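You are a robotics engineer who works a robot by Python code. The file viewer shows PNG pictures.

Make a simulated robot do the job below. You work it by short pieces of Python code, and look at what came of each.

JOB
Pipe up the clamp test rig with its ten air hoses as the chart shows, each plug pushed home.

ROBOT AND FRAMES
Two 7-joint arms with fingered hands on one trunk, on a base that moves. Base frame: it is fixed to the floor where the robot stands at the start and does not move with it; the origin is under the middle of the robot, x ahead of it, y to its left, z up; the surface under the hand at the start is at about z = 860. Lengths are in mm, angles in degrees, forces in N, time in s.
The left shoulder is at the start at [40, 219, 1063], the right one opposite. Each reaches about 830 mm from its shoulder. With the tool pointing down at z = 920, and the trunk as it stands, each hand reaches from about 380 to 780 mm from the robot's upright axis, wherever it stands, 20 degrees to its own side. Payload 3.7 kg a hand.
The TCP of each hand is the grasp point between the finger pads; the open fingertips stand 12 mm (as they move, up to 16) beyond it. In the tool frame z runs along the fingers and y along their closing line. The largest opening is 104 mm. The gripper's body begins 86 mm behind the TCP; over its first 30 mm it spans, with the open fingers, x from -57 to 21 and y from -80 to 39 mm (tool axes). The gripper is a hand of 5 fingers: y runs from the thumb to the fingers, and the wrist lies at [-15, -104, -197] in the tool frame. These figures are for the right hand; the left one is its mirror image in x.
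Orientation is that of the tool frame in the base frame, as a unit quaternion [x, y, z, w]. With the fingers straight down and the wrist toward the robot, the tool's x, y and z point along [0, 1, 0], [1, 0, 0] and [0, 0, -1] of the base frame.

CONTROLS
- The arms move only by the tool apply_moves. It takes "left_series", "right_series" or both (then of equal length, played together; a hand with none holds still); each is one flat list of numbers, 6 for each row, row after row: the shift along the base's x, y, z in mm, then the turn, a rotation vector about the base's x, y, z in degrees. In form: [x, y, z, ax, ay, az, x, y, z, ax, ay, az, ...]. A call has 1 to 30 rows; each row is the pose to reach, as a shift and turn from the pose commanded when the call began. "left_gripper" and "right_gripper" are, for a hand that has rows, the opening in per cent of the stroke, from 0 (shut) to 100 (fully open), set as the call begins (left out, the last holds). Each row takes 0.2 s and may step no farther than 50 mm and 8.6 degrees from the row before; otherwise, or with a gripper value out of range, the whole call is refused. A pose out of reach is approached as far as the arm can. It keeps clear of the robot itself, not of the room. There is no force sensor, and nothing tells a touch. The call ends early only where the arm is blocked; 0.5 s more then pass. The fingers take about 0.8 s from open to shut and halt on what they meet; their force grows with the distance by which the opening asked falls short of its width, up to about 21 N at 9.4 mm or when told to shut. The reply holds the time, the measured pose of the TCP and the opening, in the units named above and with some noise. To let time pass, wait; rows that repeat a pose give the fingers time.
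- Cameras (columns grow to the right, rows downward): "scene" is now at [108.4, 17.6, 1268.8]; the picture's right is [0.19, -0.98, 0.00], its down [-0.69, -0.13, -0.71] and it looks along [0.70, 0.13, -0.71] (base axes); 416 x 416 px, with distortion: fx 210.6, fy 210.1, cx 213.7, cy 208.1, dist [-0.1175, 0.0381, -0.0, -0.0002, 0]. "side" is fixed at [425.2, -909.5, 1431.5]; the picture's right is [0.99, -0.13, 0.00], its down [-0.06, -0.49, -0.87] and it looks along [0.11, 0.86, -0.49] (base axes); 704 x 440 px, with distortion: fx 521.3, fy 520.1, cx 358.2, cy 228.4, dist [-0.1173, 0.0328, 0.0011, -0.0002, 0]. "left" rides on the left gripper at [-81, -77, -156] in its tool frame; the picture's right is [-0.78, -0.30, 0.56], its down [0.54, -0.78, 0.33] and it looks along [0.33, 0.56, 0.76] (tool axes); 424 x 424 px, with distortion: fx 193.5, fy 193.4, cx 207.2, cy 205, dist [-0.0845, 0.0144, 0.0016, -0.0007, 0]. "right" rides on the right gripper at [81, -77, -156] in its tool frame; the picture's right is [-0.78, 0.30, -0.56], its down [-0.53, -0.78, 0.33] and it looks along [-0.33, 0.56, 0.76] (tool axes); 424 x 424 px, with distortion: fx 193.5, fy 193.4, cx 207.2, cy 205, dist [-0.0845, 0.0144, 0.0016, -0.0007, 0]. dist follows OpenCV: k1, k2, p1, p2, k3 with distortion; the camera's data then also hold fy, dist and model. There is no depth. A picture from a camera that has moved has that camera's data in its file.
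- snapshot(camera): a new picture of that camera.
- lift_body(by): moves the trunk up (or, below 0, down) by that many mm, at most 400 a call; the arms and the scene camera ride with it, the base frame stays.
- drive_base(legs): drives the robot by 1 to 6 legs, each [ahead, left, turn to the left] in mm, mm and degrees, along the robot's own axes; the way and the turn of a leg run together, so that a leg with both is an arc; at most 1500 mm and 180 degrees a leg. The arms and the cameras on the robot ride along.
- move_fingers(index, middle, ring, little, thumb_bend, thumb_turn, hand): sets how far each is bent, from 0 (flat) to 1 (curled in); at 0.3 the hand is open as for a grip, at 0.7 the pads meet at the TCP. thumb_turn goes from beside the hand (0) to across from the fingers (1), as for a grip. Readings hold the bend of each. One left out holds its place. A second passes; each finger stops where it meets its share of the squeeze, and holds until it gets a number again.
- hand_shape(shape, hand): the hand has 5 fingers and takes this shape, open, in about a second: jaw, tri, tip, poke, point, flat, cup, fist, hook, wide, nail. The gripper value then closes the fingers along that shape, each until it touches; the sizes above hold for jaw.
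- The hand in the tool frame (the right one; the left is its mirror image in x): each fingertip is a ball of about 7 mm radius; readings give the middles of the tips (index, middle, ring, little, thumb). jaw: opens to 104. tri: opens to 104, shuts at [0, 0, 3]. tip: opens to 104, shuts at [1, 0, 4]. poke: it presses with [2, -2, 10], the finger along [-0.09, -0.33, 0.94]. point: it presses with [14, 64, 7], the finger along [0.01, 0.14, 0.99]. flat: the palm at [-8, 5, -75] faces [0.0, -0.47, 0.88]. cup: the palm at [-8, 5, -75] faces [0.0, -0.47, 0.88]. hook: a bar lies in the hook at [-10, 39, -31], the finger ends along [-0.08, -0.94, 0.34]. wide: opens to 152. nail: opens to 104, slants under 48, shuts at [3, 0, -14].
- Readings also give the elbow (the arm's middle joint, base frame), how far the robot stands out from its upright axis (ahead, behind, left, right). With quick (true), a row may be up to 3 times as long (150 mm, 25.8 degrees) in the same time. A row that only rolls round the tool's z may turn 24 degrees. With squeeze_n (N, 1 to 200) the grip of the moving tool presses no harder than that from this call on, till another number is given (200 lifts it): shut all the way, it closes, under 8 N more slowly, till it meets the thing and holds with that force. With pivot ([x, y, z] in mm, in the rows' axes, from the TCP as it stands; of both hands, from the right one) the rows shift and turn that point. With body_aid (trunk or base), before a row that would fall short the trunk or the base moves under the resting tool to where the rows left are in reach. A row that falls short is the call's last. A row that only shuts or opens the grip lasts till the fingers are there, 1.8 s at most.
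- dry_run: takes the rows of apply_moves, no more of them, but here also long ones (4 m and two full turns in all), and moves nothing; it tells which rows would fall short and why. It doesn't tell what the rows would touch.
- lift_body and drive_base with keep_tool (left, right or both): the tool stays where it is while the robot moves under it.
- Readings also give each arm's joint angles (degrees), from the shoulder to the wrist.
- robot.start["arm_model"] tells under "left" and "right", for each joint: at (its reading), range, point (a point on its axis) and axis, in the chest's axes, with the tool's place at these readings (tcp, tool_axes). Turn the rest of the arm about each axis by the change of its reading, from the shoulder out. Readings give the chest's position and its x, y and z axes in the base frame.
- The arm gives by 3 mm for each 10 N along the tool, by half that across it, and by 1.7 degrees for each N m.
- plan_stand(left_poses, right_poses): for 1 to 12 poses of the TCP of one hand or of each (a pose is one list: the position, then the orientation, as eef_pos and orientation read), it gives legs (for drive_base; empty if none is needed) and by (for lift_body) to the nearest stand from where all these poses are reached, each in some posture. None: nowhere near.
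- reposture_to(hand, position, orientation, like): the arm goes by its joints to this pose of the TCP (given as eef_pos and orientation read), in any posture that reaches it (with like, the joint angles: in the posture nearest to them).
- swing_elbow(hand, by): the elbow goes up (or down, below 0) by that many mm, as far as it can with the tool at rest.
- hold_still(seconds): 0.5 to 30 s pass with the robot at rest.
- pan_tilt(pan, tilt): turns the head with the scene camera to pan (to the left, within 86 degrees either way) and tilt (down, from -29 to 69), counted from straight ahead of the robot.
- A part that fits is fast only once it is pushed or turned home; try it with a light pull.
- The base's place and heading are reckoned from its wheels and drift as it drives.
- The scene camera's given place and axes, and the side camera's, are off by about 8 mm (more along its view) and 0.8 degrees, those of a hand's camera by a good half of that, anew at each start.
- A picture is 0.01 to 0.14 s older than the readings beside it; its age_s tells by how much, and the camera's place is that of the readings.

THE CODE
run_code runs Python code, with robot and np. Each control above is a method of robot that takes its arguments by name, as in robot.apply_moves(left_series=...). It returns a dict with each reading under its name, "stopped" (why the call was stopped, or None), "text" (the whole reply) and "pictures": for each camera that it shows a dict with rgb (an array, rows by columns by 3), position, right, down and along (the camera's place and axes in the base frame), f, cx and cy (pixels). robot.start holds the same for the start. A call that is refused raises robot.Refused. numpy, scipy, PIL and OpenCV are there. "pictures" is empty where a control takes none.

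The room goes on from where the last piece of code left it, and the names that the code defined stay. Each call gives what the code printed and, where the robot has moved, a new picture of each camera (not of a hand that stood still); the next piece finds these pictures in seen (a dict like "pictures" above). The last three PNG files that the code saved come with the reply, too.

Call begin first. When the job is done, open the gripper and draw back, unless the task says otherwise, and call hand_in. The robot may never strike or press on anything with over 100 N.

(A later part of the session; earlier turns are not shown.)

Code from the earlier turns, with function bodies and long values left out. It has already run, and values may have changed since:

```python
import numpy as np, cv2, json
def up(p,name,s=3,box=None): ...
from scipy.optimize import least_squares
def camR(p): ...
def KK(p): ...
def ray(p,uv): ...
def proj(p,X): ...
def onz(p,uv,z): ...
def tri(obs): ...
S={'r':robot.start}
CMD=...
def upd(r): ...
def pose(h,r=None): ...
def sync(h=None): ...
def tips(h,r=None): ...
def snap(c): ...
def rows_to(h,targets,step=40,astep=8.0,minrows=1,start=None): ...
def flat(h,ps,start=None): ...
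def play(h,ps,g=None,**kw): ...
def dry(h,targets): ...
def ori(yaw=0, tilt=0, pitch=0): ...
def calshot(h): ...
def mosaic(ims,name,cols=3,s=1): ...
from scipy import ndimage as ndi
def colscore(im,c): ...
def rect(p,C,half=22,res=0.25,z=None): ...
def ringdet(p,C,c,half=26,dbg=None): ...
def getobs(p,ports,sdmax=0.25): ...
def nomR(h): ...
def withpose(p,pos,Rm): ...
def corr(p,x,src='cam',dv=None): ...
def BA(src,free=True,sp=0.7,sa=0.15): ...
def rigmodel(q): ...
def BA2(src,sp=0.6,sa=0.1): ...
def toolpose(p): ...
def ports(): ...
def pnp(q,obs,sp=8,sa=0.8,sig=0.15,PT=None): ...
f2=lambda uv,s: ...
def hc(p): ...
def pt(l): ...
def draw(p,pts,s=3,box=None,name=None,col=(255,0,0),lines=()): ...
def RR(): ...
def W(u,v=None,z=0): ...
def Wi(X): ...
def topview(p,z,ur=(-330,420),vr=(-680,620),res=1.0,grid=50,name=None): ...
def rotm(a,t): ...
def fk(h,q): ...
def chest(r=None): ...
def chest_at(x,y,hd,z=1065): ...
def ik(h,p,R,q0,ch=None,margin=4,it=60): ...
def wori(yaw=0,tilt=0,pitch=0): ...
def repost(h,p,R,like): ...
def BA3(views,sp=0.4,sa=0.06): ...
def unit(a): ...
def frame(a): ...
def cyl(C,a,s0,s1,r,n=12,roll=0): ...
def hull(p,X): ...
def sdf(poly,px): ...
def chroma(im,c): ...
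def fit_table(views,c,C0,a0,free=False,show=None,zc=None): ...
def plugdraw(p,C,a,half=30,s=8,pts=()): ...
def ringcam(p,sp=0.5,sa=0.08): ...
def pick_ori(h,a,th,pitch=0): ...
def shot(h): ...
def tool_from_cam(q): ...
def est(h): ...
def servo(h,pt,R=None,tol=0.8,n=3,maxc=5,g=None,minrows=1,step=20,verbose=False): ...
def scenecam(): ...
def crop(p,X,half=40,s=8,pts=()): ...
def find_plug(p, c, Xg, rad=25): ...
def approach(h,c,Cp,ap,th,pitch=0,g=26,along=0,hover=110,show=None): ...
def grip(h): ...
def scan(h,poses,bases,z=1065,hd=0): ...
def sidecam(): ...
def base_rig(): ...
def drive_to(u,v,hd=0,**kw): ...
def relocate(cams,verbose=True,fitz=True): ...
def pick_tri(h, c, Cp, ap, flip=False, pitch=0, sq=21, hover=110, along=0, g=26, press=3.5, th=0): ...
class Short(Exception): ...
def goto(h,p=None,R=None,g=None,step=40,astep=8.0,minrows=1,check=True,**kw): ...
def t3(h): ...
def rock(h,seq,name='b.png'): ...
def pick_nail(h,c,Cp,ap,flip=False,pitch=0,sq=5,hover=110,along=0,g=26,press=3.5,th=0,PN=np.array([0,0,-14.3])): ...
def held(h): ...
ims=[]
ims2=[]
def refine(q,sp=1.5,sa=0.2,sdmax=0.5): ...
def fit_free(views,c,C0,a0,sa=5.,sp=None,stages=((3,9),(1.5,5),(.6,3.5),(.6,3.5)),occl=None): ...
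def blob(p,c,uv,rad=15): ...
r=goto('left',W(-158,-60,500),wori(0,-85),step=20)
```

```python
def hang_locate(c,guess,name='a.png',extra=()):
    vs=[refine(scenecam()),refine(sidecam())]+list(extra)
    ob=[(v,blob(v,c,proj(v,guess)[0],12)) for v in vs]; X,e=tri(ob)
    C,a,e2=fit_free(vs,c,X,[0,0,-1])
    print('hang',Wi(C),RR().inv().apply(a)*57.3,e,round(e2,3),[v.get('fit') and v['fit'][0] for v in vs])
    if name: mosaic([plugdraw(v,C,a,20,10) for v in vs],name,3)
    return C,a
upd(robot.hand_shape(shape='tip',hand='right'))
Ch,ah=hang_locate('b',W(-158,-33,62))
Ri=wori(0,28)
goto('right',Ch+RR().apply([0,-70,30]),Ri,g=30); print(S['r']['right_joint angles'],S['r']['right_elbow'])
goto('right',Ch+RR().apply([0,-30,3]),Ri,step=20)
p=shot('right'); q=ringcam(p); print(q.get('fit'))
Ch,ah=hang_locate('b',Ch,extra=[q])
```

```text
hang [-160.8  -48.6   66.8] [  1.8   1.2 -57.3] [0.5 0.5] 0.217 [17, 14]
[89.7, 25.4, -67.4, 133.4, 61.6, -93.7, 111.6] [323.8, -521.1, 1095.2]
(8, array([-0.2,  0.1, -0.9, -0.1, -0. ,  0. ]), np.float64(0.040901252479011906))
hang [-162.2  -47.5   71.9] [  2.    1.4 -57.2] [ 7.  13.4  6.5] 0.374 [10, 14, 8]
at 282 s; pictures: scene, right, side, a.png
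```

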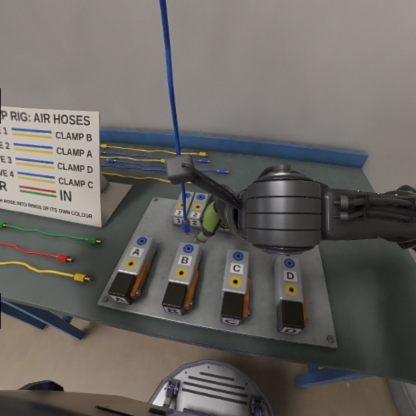

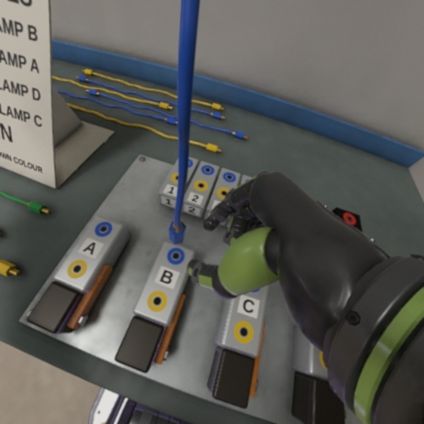

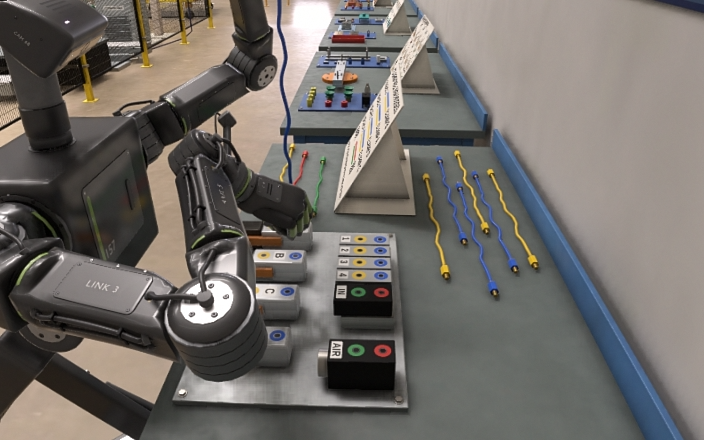

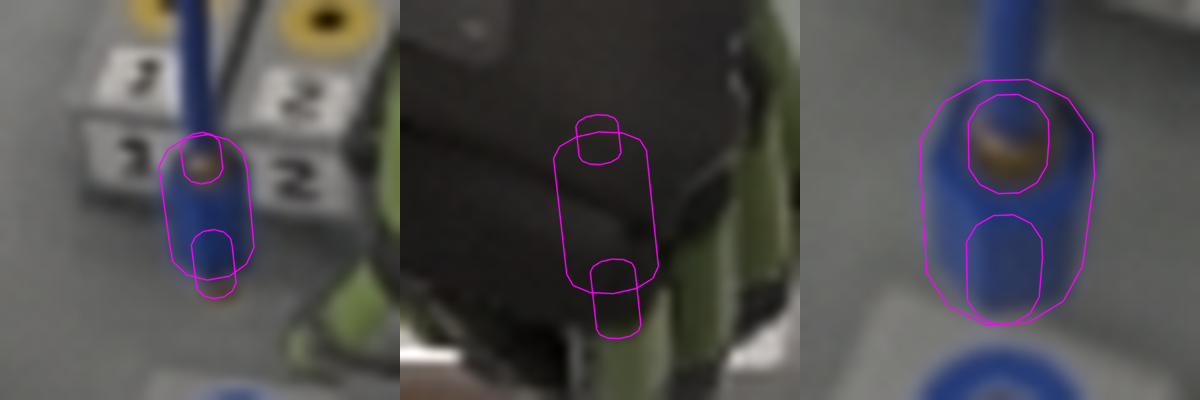

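```python
Ch0=W(-160.8,-48.6,66.8)
sv=refine(scenecam()); Ch,ah,e=fit_free([sv,q],'b',Ch0,[0,0,-1],sp=np.array([5,5,.7]),stages=((1.5,5),(.6,3.5),(.6,3.5))); print(Wi(Ch),ah*57.3,e)
ims=[plugdraw(sv,Ch,ah,20,10),plugdraw(q,Ch,ah,20,10)]
GP=np.array([0,0,2.0])
tg=Ch+[0,0,2]-Ri.apply(GP)
S['off']['right']=CMD['right'][0]-tool_from_cam(q)[0]
goto('right',tg+S['off']['right'],Ri,step=10)
for i in range(2):
    p=shot('right'); q=ringcam(p); t,R=tool_from_cam(q)
    C2,a2,e=fit_free([q],'b',Ch,ah,sa=2,sp=np.array([5,5,.1]),stages=((1.5,5),(.6,3.5))); tg=C2+[0,0,2]-Ri.apply(GP); print(Wi(C2),'err',tg-t,q.get('fit'))
    if np.linalg.norm(tg-t)<.7: break
    goto('right',CMD['right'][0]+(tg-t))
ims.append(plugdraw(q,C2,a2,20,10))
r=goto('right',g=0,minrows=5,squeeze_n=8); print(t3('right'))
p=shot('right'); q=ringcam(p); ims.append(plugdraw(q,C2,a2,20,10)); sv=refine(scenecam()); ims.append(plugdraw(sv,C2,a2,20,10))
mosaic(ims,'a.png',3)
```

```text
[-159.8  -46.6   67.1] [  2.1   0.8 -57.3] 0.18367435225953938
[-159.5  -46.9   67.1] err [-0.3  0.7  0.6] (6, array([-0.6,  0. , -0.5, -0.1, -0.1, -0. ]), np.float64(0.036600579662490716))
[-159.6  -47.    67.1] err [0.  0.9 0.5] (6, array([-0.6, -0. , -0.6, -0.1, -0. ,  0. ]), np.float64(0.037816806529729206))
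op 16.3 i [ 1.1 13.7  3.6] m [ -8.   -2.7 -54.8] t [ -0.5 -14.    1.4]
at 287 s; pictures: scene, right, side, a.png
```

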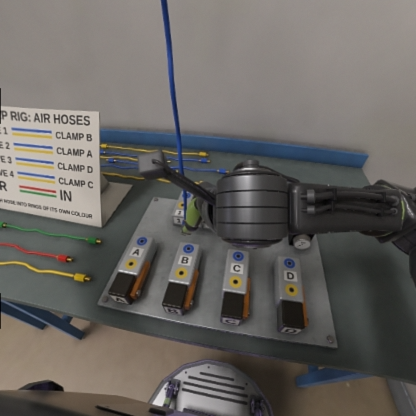

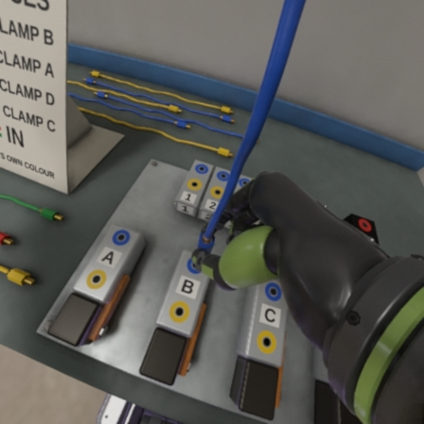

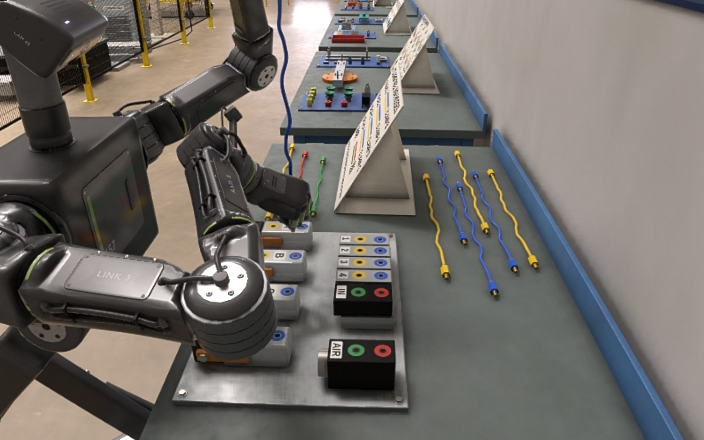

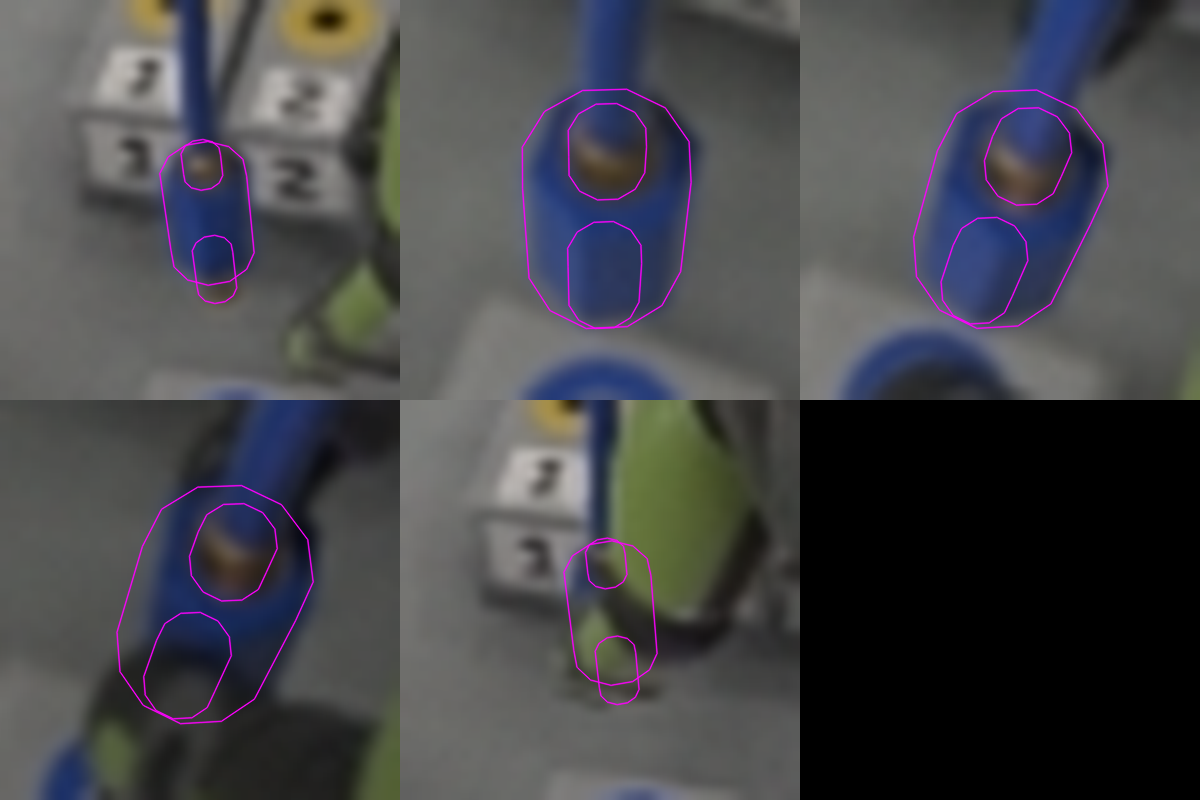

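```python
def play2(pl,pr,gl=None,gr=None,**kw):
    n=max(len(pl),len(pr)); r=None
    pl=pl+[pl[-1]]*(n-len(pl)); pr=pr+[pr[-1]]*(n-len(pr))
    for i in range(0,n,30):
        a=dict(left_series=flat('left',pl[i:i+30]),right_series=flat('right',pr[i:i+30]))
        if i==0 and gl is not None: a['left_gripper']=gl
        if i==0 and gr is not None: a['right_gripper']=gr
        r=upd(robot.apply_moves(**a,**kw)); S['ok']=True
        for h,ch in(('left',pl[i:i+30]),('right',pr[i:i+30])):
            p,R=pose(h); e=np.linalg.norm(p-ch[-1][0]); ea=np.degrees((R*ch[-1][1].inv()).magnitude())
            if r['stopped'] or e>10 or ea>4: print('OFF',h,e.round(1),ea.round(1),r['text'][:200]); sync(h); S['ok']=False
            else: CMD[h]=[ch[-1][0].copy(),ch[-1][1]]
        if not S['ok']: return r
    return r
def goto2(pl=None,pr=None,Rl=None,Rr=None,step=20,astep=5,minrows=1,**kw):
    T={'left':(CMD['left'][0] if pl is None else np.array(pl,float),Rl or CMD['left'][1]),'right':(CMD['right'][0] if pr is None else np.array(pr,float),Rr or CMD['right'][1])}
    n=max(len(rows_to(h,[T[h]],step,astep,minrows)) for h in T)
    if n>1:
        for h in T:
            t=dry(h,[T[h]])['text']
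            if 'every row' not in t: raise Short(t.split(h+' fingertips')[0])
    return play2(rows_to('left',[T['left']],1e4,1e4,n),rows_to('right',[T['right']],1e4,1e4,n),**kw)
def shift2(d,dl=0,**kw): return goto2(CMD['left'][0]+d+[0,0,dl],CMD['right'][0]+d,**kw)
t,R=tool_from_cam(q); INH=(R.inv().apply(C2-t),R.inv().apply(a2)); print(INH)
def tipnow(h='right'):
    q=ringcam(shot(h)); t,R=tool_from_cam(q); return t+R.apply(INH[0]+24*INH[1]),R.apply(INH[1]),q
port=ports()['Bb']
tp,a,q=tipnow(); shift2(port+[0,0,4]-tp,-6,step=10)
for i in range(3):
    tp,a,q=tipnow(); e=port+[0,0,4]-tp; print('err',e,a*57.3,q.get('fit',[0])[0])
    if np.linalg.norm(e[:2])<.5: break
    shift2(e)
def inhand_img(q,s=10,half=20):
    t,R=tool_from_cam(q); return plugdraw(q,t+R.apply(INH[0]),R.apply(INH[1]),half,s)
ims=[inhand_img(q)]
z0=CMD['right'][0][2]-(tp-port)[2]
for i in range(6):
    shift2(np.array([0,0,-2.5])); tp,a,q=tipnow(); print('cmd',(CMD['right'][0][2]-z0).round(1),'tip',tp-port,t3('right')); ims.append(inhand_img(q))
    if (tp-port)[2]-(CMD['right'][0][2]-z0)>2.5: break
mosaic(ims,'a.png',4); up(crop(scenecam(),port,25,16),'b.png',1)
```

```text
(array([-1.2, -0.2,  2.9]), array([-0.4,  0. ,  0.9]))
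err [ 0.5 -0.4  0.4] [  1.1   1.2 -57.3] 8
err [-0.5  0.7 -0.3] [  1.1   1.2 -57.3] 9
err [ 0.4 -0.5 -0.4] [  1.1   1.2 -57.3] 9
cmd 1.9 tip [-0.3  0.4  1. ] op 17.4 i [ 0.3 13.9  2.2] m [ -7.9  -3.7 -55.2] t [  1.2 -12.8   2.4]
cmd -0.6 tip [ 0.  -0.1 -1.3] op 17.4 i [ 0.3 13.9  2.2] m [ -7.9  -3.7 -55.2] t [  1.2 -12.8   2.4]
cmd -3.1 tip [ 0.2 -0.6 -3.2] op 17.6 i [ 0.4 14.   3.8] m [ -7.9  -3.7 -55.2] t [  1.2 -12.8   2.4]
cmd -5.6 tip [-0.2 -0.  -5.8] op 16.5 i [ 0.9 12.8  3.6] m [ -7.7  -2.7 -54.8] t [ -0.2 -13.    1.9]
cmd -8.1 tip [-0.2  0.4 -6.7] op 14.3 i [ 0.6 11.7  3.1] m [ -8.1  -3.  -58. ] t [  0.8 -12.6   1.8]
cmd -10.6 tip [ 0.1  1.  -8.5] op 14.8 i [ 0.6 11.7  3.1] m [ -8.1  -3.  -58. ] t [  0.6 -10.6   2.3]
at 296 s; pictures: scene, right, left, side, a.png, b.png
```

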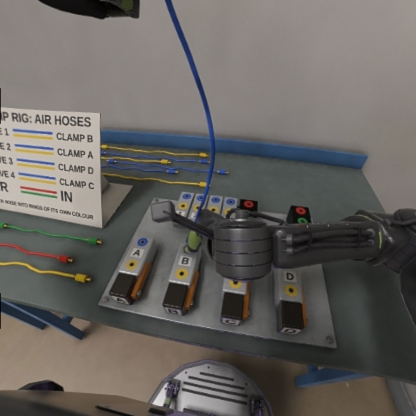

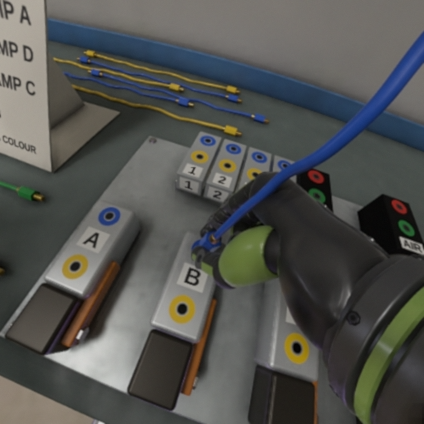

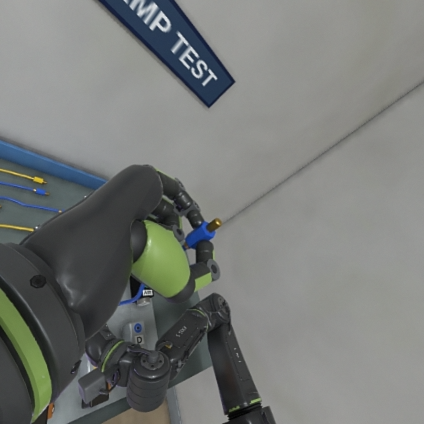

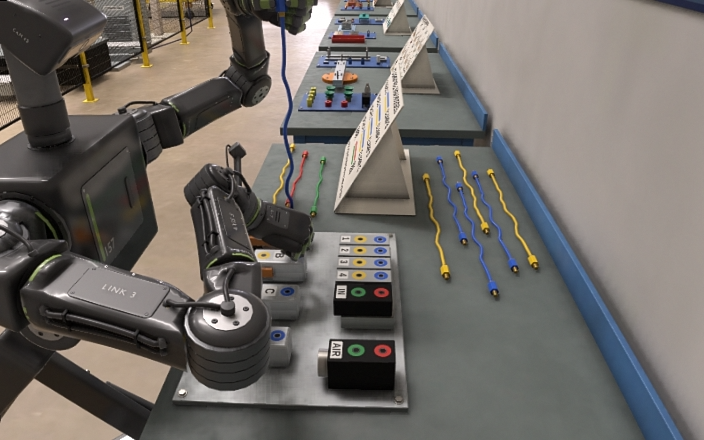

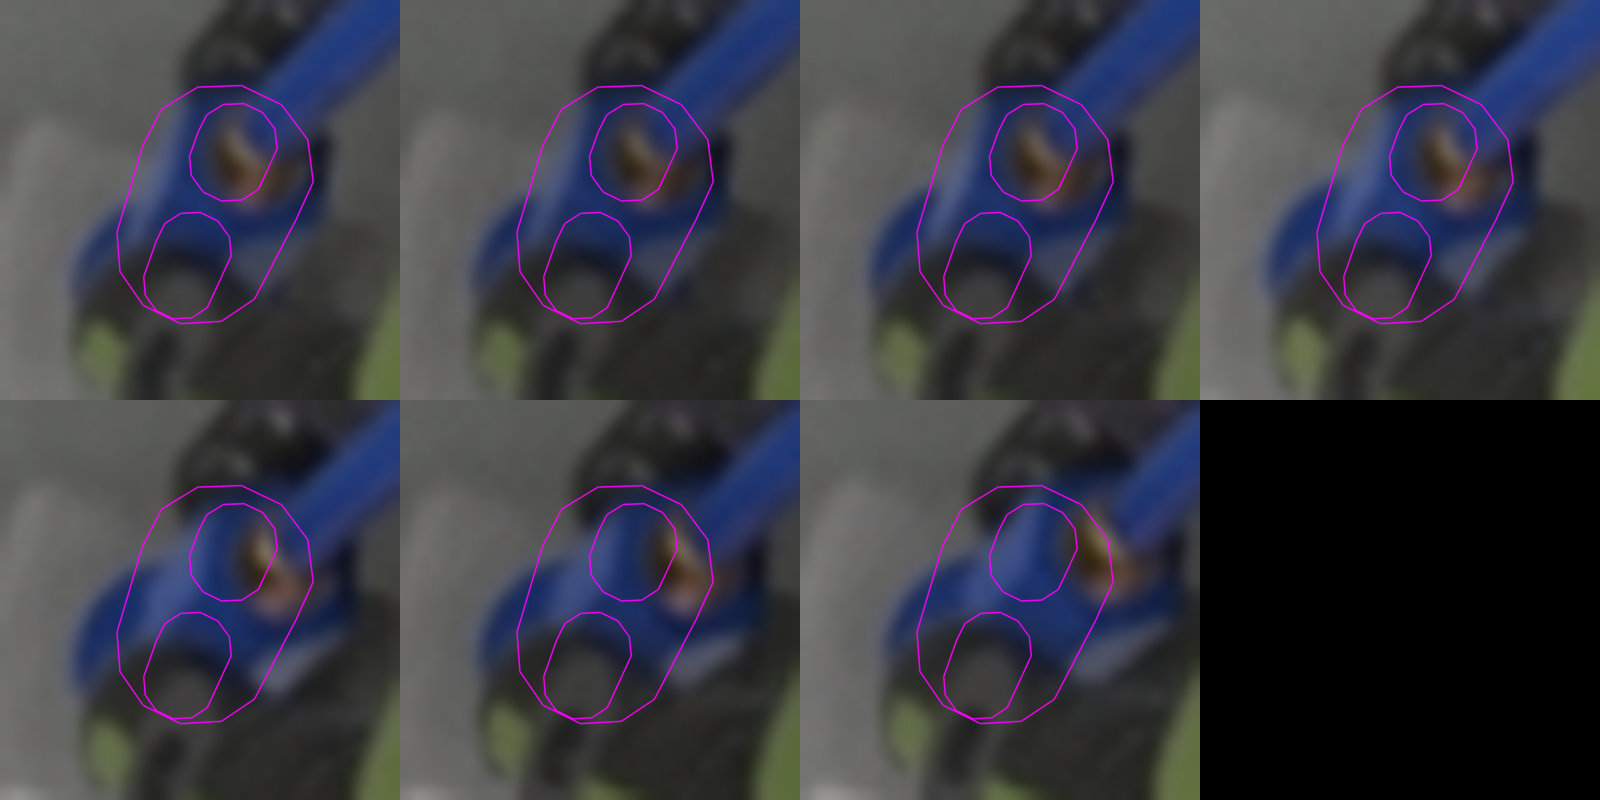

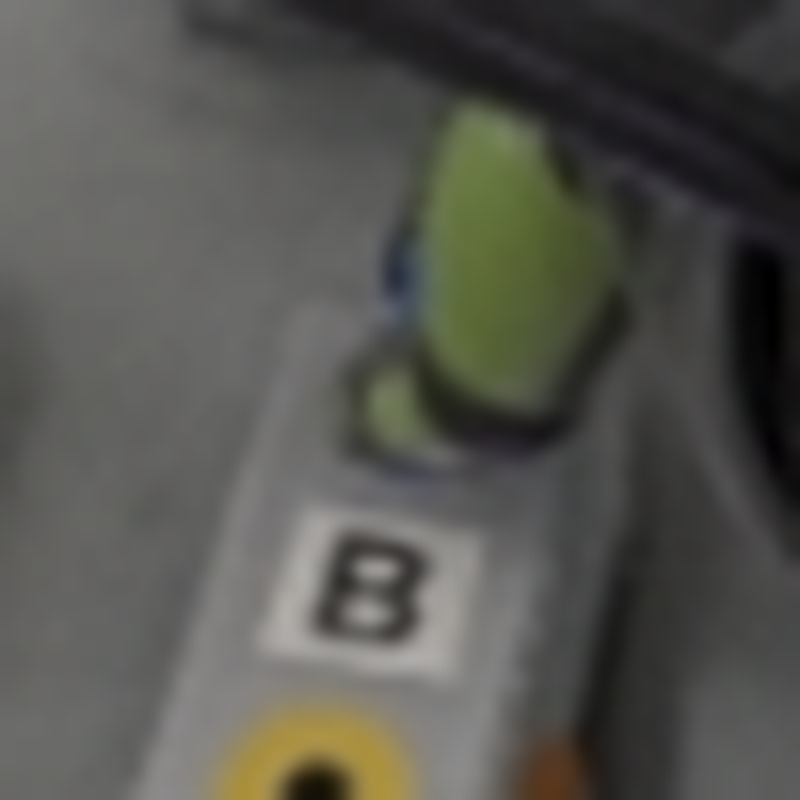

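```python
goto2(CMD['left'][0]+[0,0,8],CMD['right'][0]+[0,0,4],minrows=2)
goto('right',g=28,minrows=4)
goto('right',CMD['right'][0]+RR().apply([0,-35,10]),step=15)
q1=ringcam(shot('right'))
goto('right',W(-140,-110,15),wori(55,35))
q2=ringcam(shot('right')); sv=refine(scenecam()); dv=refine(sidecam())
def portimg(v,P_,half=22,s=9,C=None,a=None):
    return plugdraw(v,P_+[0,0,12] if C is None else C,[0,0,-1] if a is None else a,half,s)
mosaic([crop(v,port+[0,0,10],22,9) for v in (q1,q2,sv,dv)]+[portimg(v,port) for v in (q1,q2,sv,dv)],'a.png',4)
```

```text
at 301 s; pictures: scene, right, left, side, a.png
```

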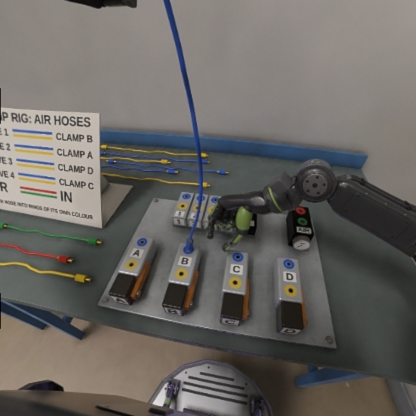

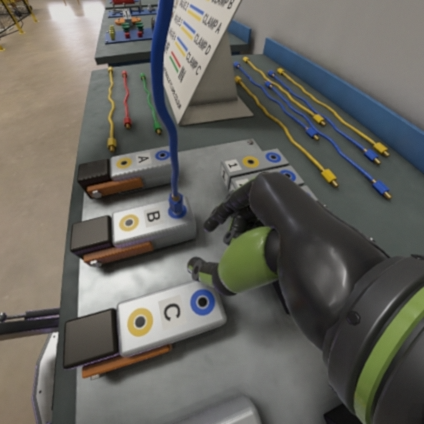

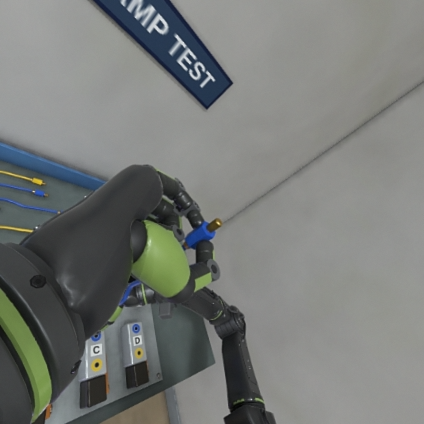

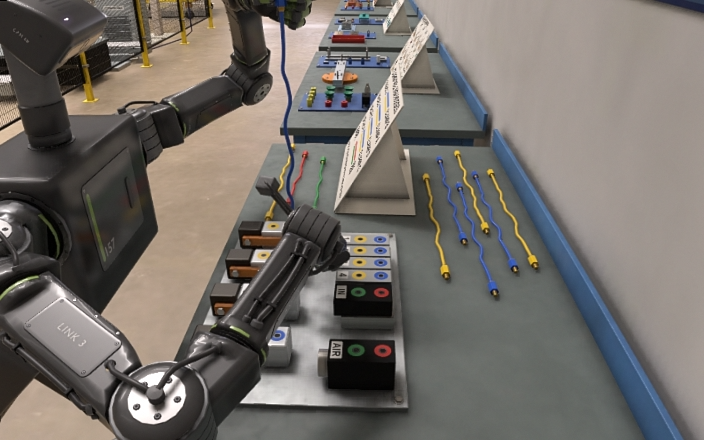

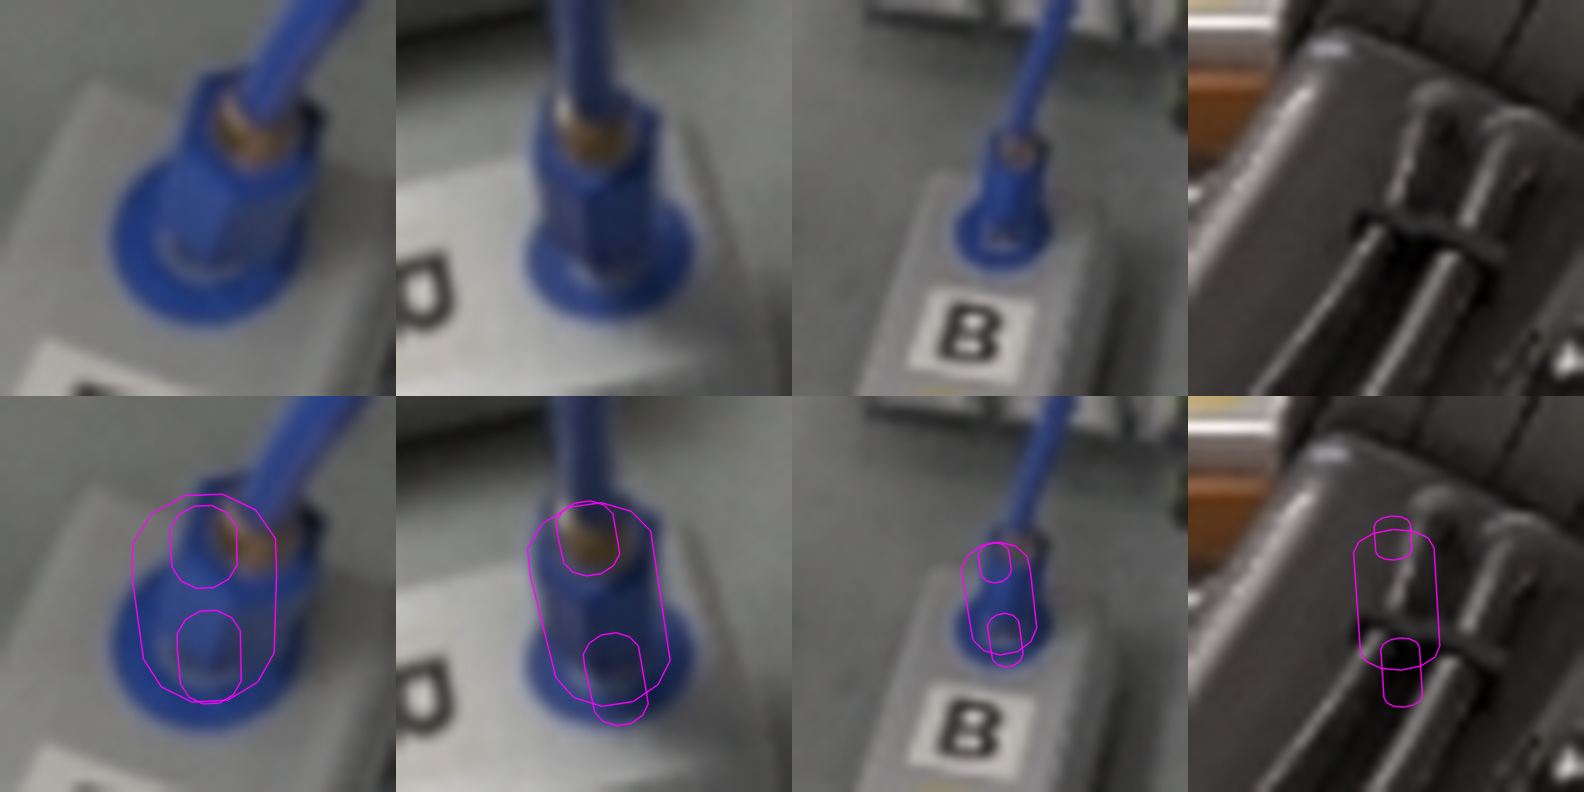

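```python
def croppx(v,X,xy,half=22,s=9):
    u=proj(v,X)[0]; return np.array([int(u[0])-half,int(u[1])-half])+(np.array(xy)+.5)/s-.5
X=port+[0,0,10]
F,e=tri([(q1,croppx(q1,X,(258,122))),(q2,croppx(q2,X,(590-396,120))),(sv,croppx(sv,X,(1022-792,143)))]); print(Wi(F)-Wi(port),e)
def leftpin(): t,R=pose('left'); return t+R.apply([-3,-1,-14])
print(Wi(leftpin())-Wi(port))
ims=[]
for i in range(2):
    goto('left',CMD['left'][0]+[0,0,3],minrows=2); q2=ringcam(shot('right')); sv=refine(scenecam())
    ims+= [portimg(v,port) for v in (q2,sv)]; print(Wi(leftpin())-Wi(port))
mosaic(ims,'a.png',4)
```

```text
[-0.  -6.9 37.9] [0.6 0.3 0.5]
[  1.7  -1.9 452.5]
[  0.4  -1.6 454.9]
[  0.4  -2.7 456. ]
at 302 s; pictures: scene, left, side, a.png
```

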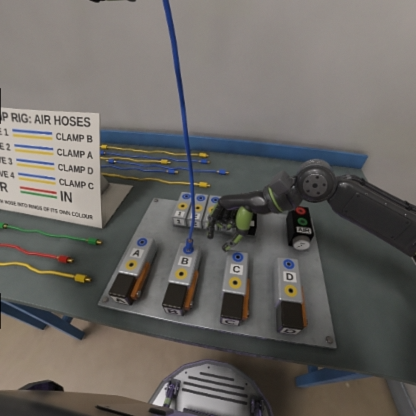

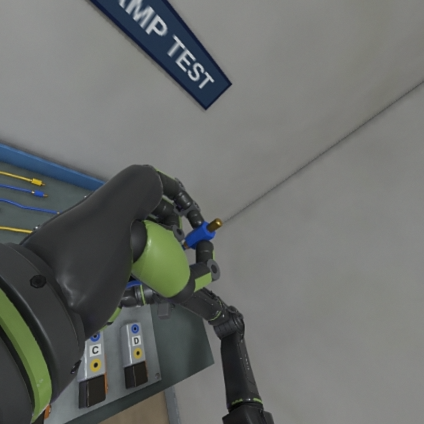

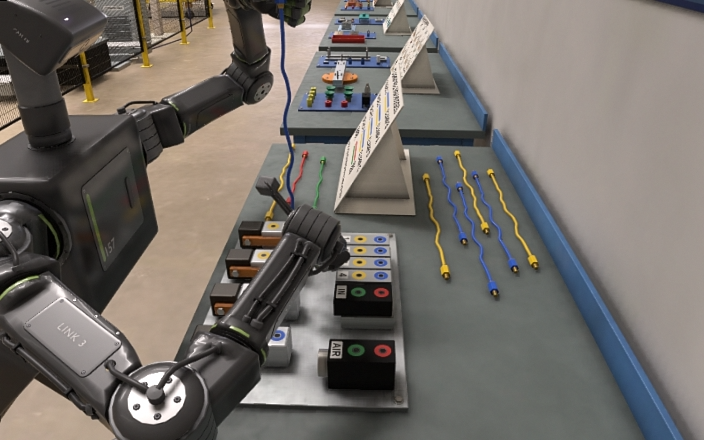

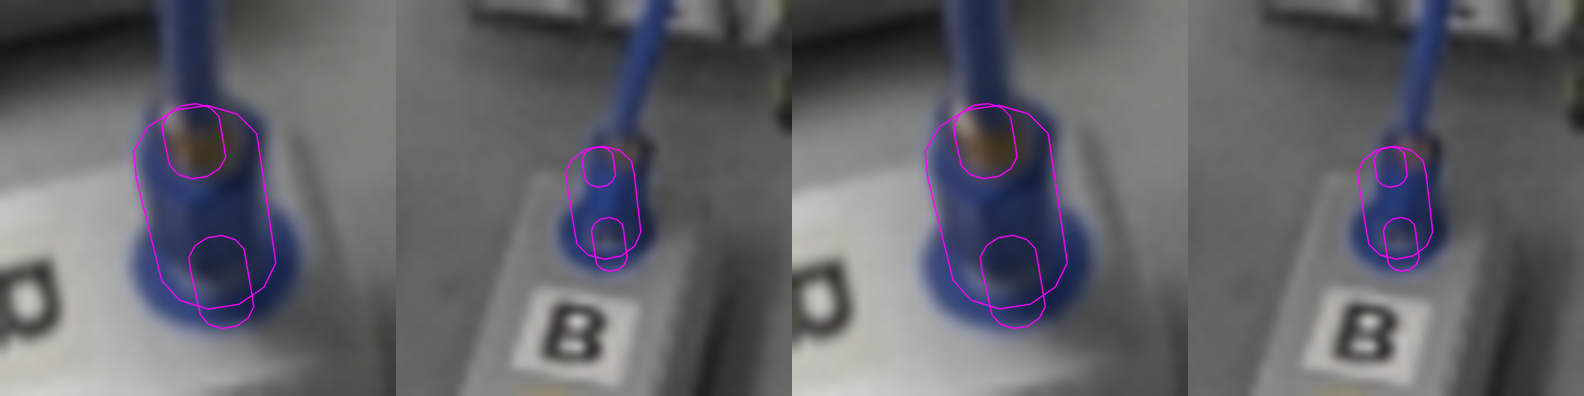

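```python
Ri=wori(55,30)
Cn=port+RR().apply([0,-3.3,20])
def servo_cam(h,tg,R,tol=.6,n=3,step=15,minrows=1):
    for i in range(n):
        goto(h,tg+S['off'].get(h,np.zeros(3)),R,step=step,minrows=minrows)
        q=ringcam(shot(h)); t,Rm=tool_from_cam(q); e=tg-t
        if np.linalg.norm(e)<tol or i==n-1: break
        S['off'][h]=np.clip(S['off'].get(h,np.zeros(3))+e*.7,-5,5)
    return q,e
goto('right',Cn+[0,0,2]-Ri.apply(GP)+Ri.apply([0,0,-20]),Ri,step=15)
q,e=servo_cam('right',Cn+[0,0,2]-Ri.apply(GP),Ri); print(e)
ims=[]; 
def rec(): 
    q=ringcam(shot('right')); t,R=tool_from_cam(q); sv=refine(scenecam())
    print('pinch',Wi(t+R.apply(GP))-Wi(port),'lag',t-CMD['right'][0]+S['off']['right'],t3('right')); ims.append(np.vstack([portimg(q,port,22,7),portimg(sv,port,14,11)]))
rec()
r=goto('right',g=0,minrows=5,squeeze_n=10); rec()
goto('right',CMD['right'][0]+RR().apply([0,3.3,0]),minrows=2); rec()
for i in range(3):
    goto2(CMD['left'][0]+[0,0,-2],CMD['right'][0]+[0,0,-2]); rec()
mosaic(ims,'a.png',6)
```

```text
[-0.1  0.3 -0.1]
pinch [ 0.1 -3.6 22.1] lag [ 0.1 -0.3  0.1] op 27.3 i [-0.1 22.1  4.2] m [ -8.7  -4.1 -46.9] t [ -0.3 -21.9   3.3]
pinch [ 0.3 -3.4 21.9] lag [ 0.3 -0.2 -0.1] op 12.5 i [ 0.8 11.9  3.6] m [ -8.9  -2.5 -55.8] t [ -0.1 -13.1   1.9]
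pinch [ 0.2 -1.2 21.9] lag [-0.  -1.2 -0.1] op 12.6 i [ 0.8 11.9  3.6] m [ -8.2  -0.7 -59.6] t [ -0.2 -12.9   1.9]
pinch [ 0.3 -0.8 20.7] lag [ 0.2 -0.8  0.7] op 12.6 i [ 0.8 11.9  3.6] m [ -8.2  -0.7 -59.6] t [ -0.2 -12.9   1.9]
pinch [ 0.4 -0.4 19.2] lag [ 0.3 -0.5  1.2] op 12.9 i [ 0.8 11.9  3.6] m [ -8.2  -0.7 -59.6] t [  1.1 -12.6   1.7]
pinch [ 0.5 -0.5 17.3] lag [ 0.5 -0.5  1.3] op 12.9 i [ 0.8 11.9  3.6] m [ -8.2  -0.7 -59.6] t [  1.1 -12.6   1.7]
at 310 s; pictures: scene, right, left, side, a.png
```

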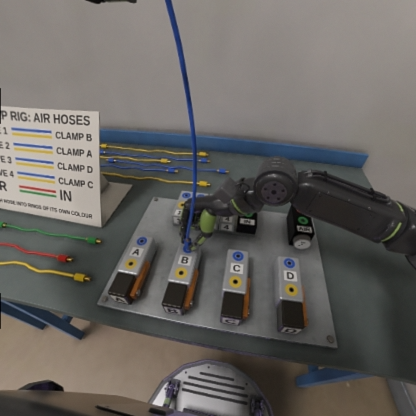

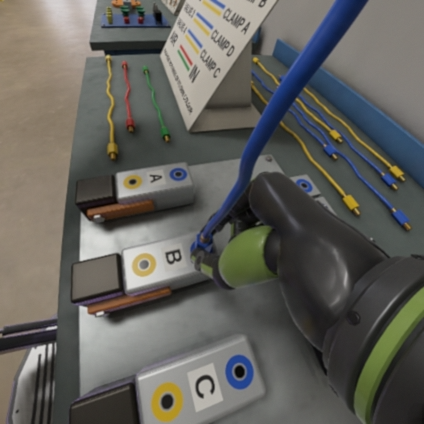

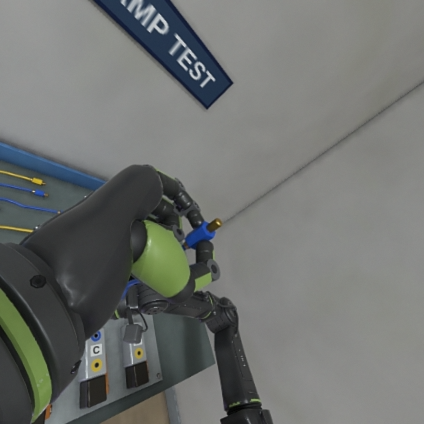

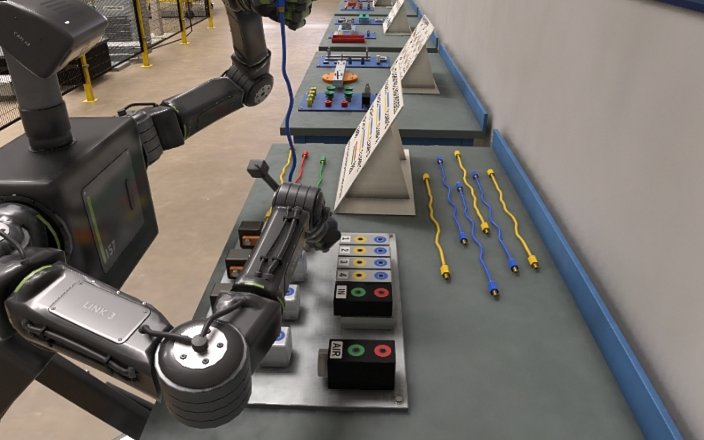

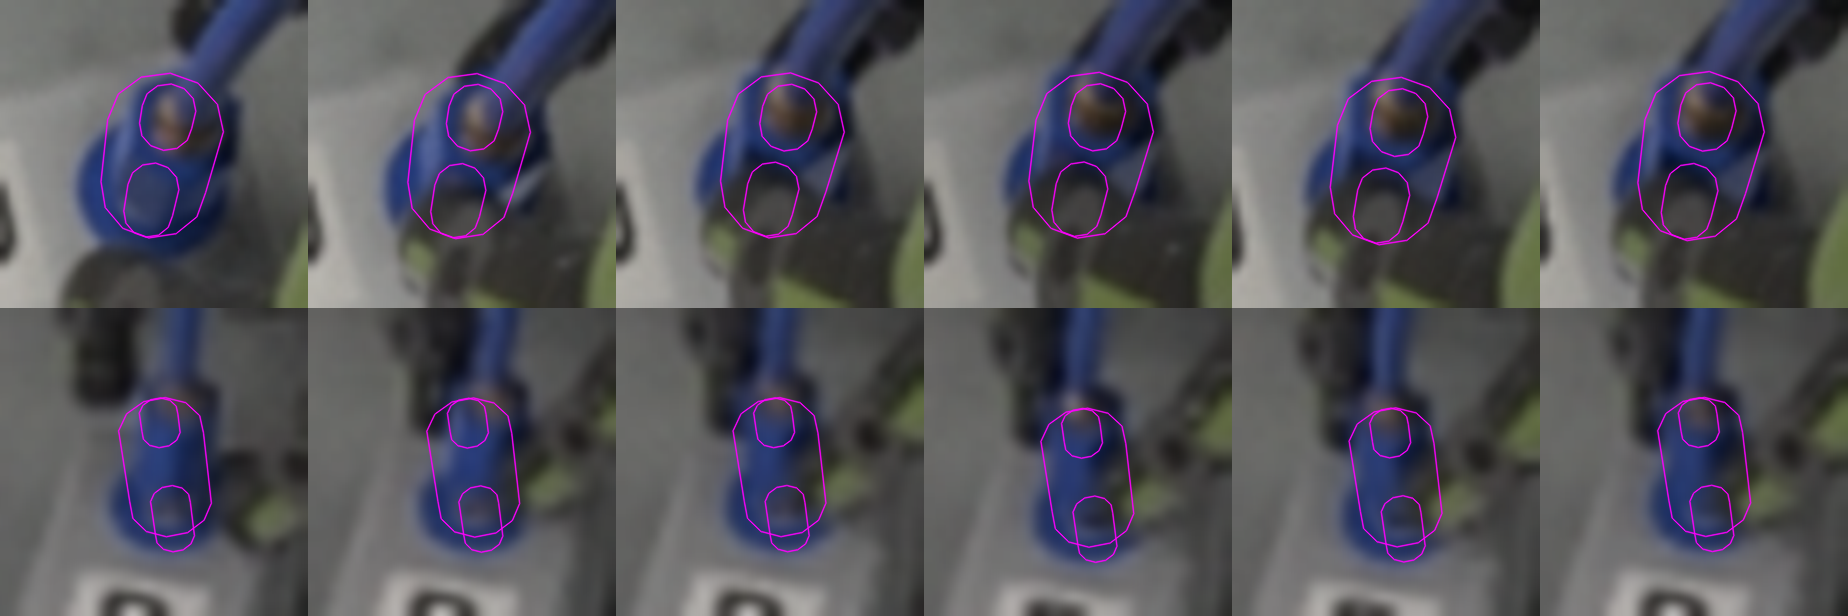

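```python
ims=[]
for i in range(4):
    goto2(CMD['left'][0]+[0,0,-1.5],CMD['right'][0]+[0,0,-2]); rec()
goto('right',CMD['right'][0]+[0,0,3],g=28,minrows=4); rec()
mosaic(ims,'a.png',6)
goto('right',W(-140,-110,15),wori(55,35))
q2=ringcam(shot('right')); sv=refine(scenecam())
goto('right',W(-100,-150,40),wori(0,60))
q1=ringcam(shot('right'))
mosaic([crop(v,port+[0,0,10],22,9) for v in (q1,q2,sv)]+[portimg(v,port) for v in (q1,q2,sv)],'b.png',3)
```

```text
pinch [ 0.6  0.1 16.2] lag [ 0.6 -0.   2.2] op 13.0 i [ 0.8 11.9  3.6] m [ -8.2  -0.7 -59.6] t [  1.1 -12.6   1.7]
pinch [ 0.8 -0.  15.2] lag [ 0.8 -0.2  3.2] op 13.2 i [ 0.8 11.9  3.6] m [ -7.9  -3.4 -58.9] t [  2.1 -13.3   2.6]
pinch [ 0.5  0.1 14.6] lag [ 0.5 -0.   4.6] op 13.3 i [ 1.5 12.   2.9] m [ -7.7  -1.7 -57.9] t [  2.1 -13.3   2.6]
pinch [ 1.   0.1 13.4] lag [ 1.  -0.   5.4] op 12.7 i [ 1.5 12.   2.9] m [ -7.4  -3.3 -58.5] t [  1.3 -12.9   3.1]
pinch [ 0.7 -0.  11.3] lag [ 0.6 -0.1  0.3] op 28.6 i [-1.3 21.6  4.7] m [ -8.4  -4.3 -48.9] t [ -0.1 -23.8   3.8]
at 318 s; pictures: scene, right, left, side, a.png, b.png
```

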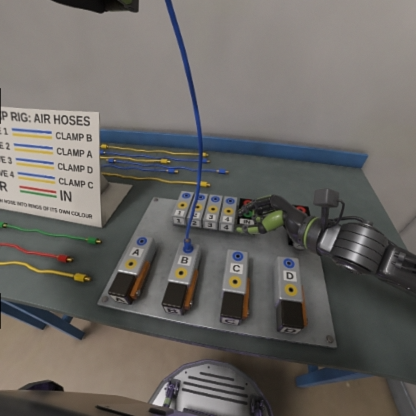

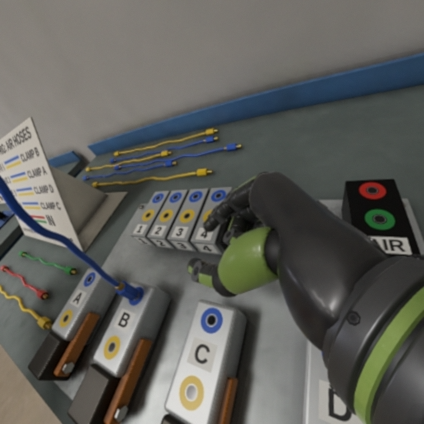

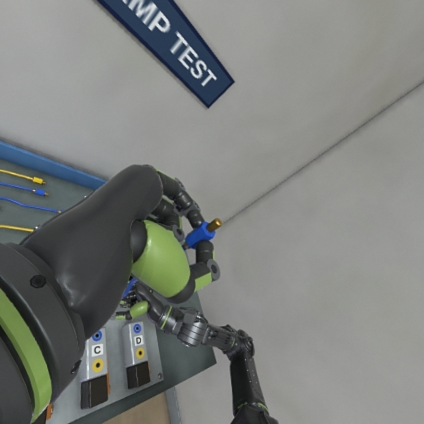

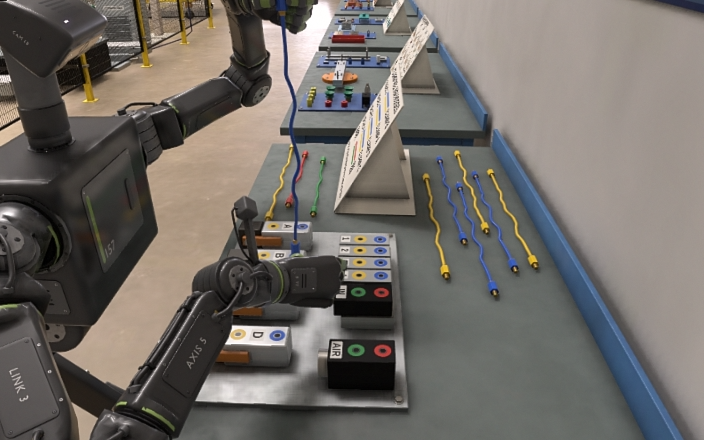

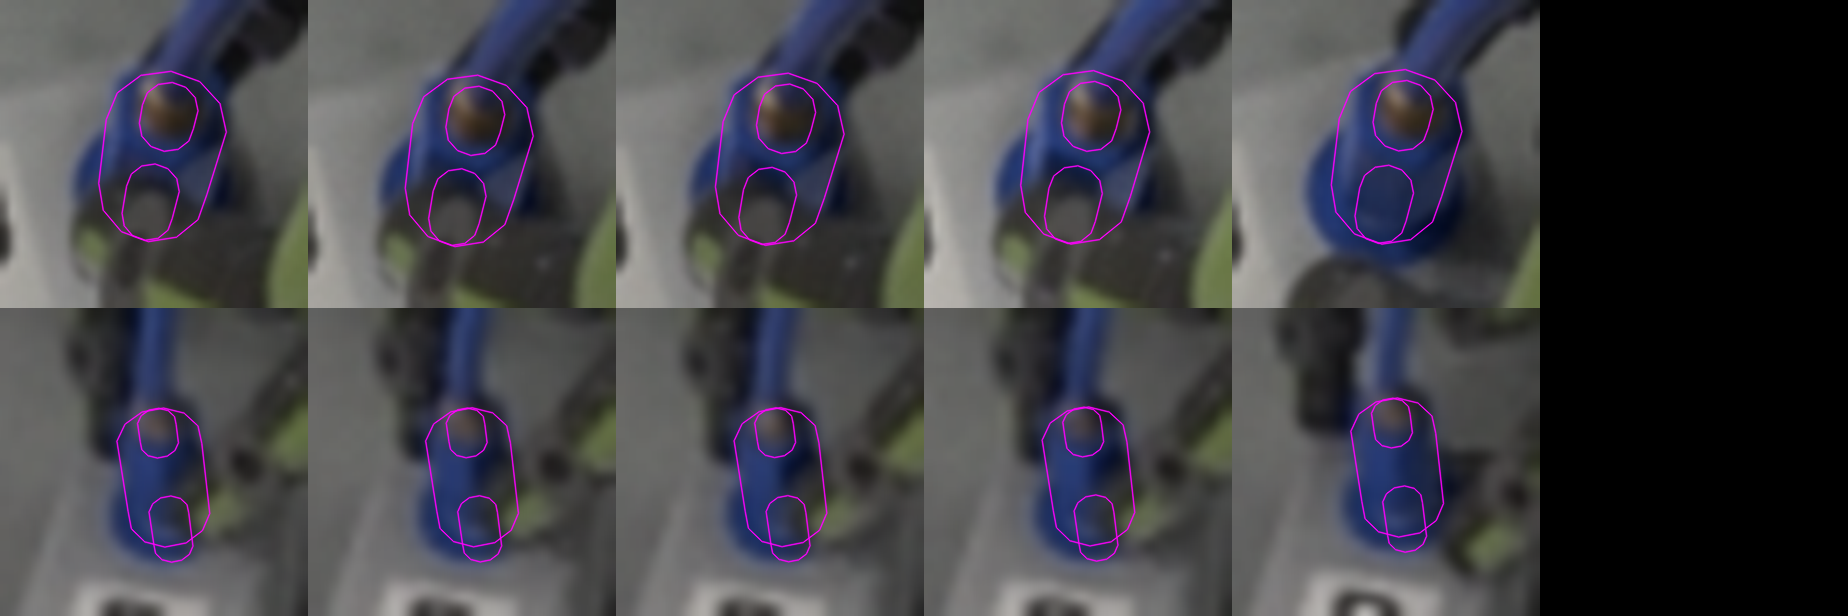

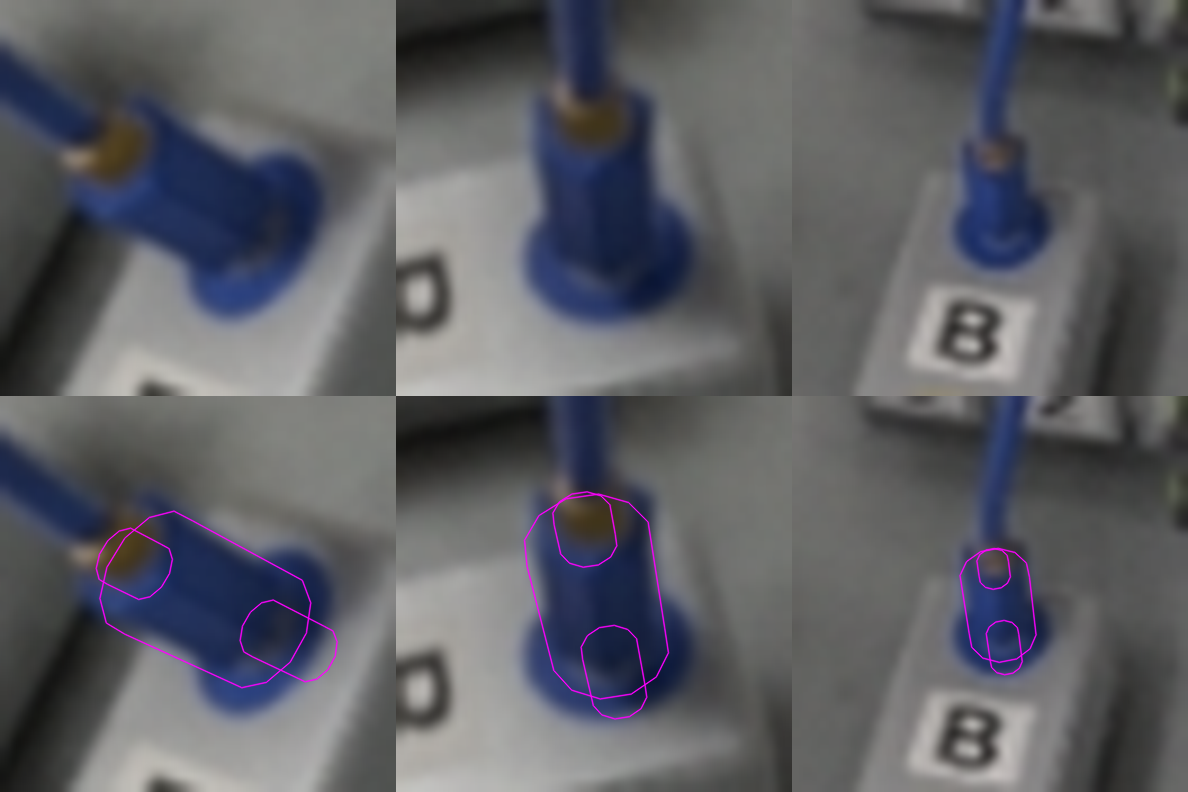

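```python
Ri=wori(55,30)
goto('right',W(-140,-110,25),Ri)
goto('right',port+[0,0,19]-Ri.apply(GP)+Ri.apply([0,0,-20]),Ri,step=15)
q,e=servo_cam('right',port+[0,0,19]-Ri.apply(GP),Ri); print(e)
ims=[]; rec()
r=goto('right',g=0,minrows=5,squeeze_n=6); rec()
for i in range(3):
    goto2(CMD['left'][0]+[0,0,1.5],CMD['right'][0]+[0,0,1.5]); rec()
mosaic(ims,'a.png',6)
```

```text
[-0.1 -0.2 -0.5]
pinch [ 0.1  0.2 19.5] lag [0.1 0.2 0.5] op 31.5 i [-1.3 21.6  4.7] m [ -7.5  -3.7 -46.9] t [  0.4 -23.8   3.3]
pinch [-0.1  0.4 19.3] lag [0.  0.4 0.3] op 13.5 i [ 0.5 13.3  3.1] m [ -7.2  -3.1 -58.1] t [ -0.2 -12.9   3.1]
pinch [-0.1  0.2 19.9] lag [-0.1  0.2 -0.6] op 13.2 i [ 1.5 13.   3.9] m [ -9.5  -2.  -59. ] t [ -0.2 -12.9   3.1]
pinch [ 0.2  0.  20.6] lag [ 0.2 -0.  -1.4] op 13.7 i [ 1.5 13.   3.9] m [ -9.5  -2.  -59. ] t [ -0.2 -12.9   3.1]
pinch [ 0.5  1.  23.9] lag [0.6 0.9 0.4] op 14.5 i [ 0.4 11.6  3.4] m [ -9.5  -2.  -59. ] t [ -0.2 -11.9   2. ]
at 328 s; pictures: scene, right, left, side, a.png
```

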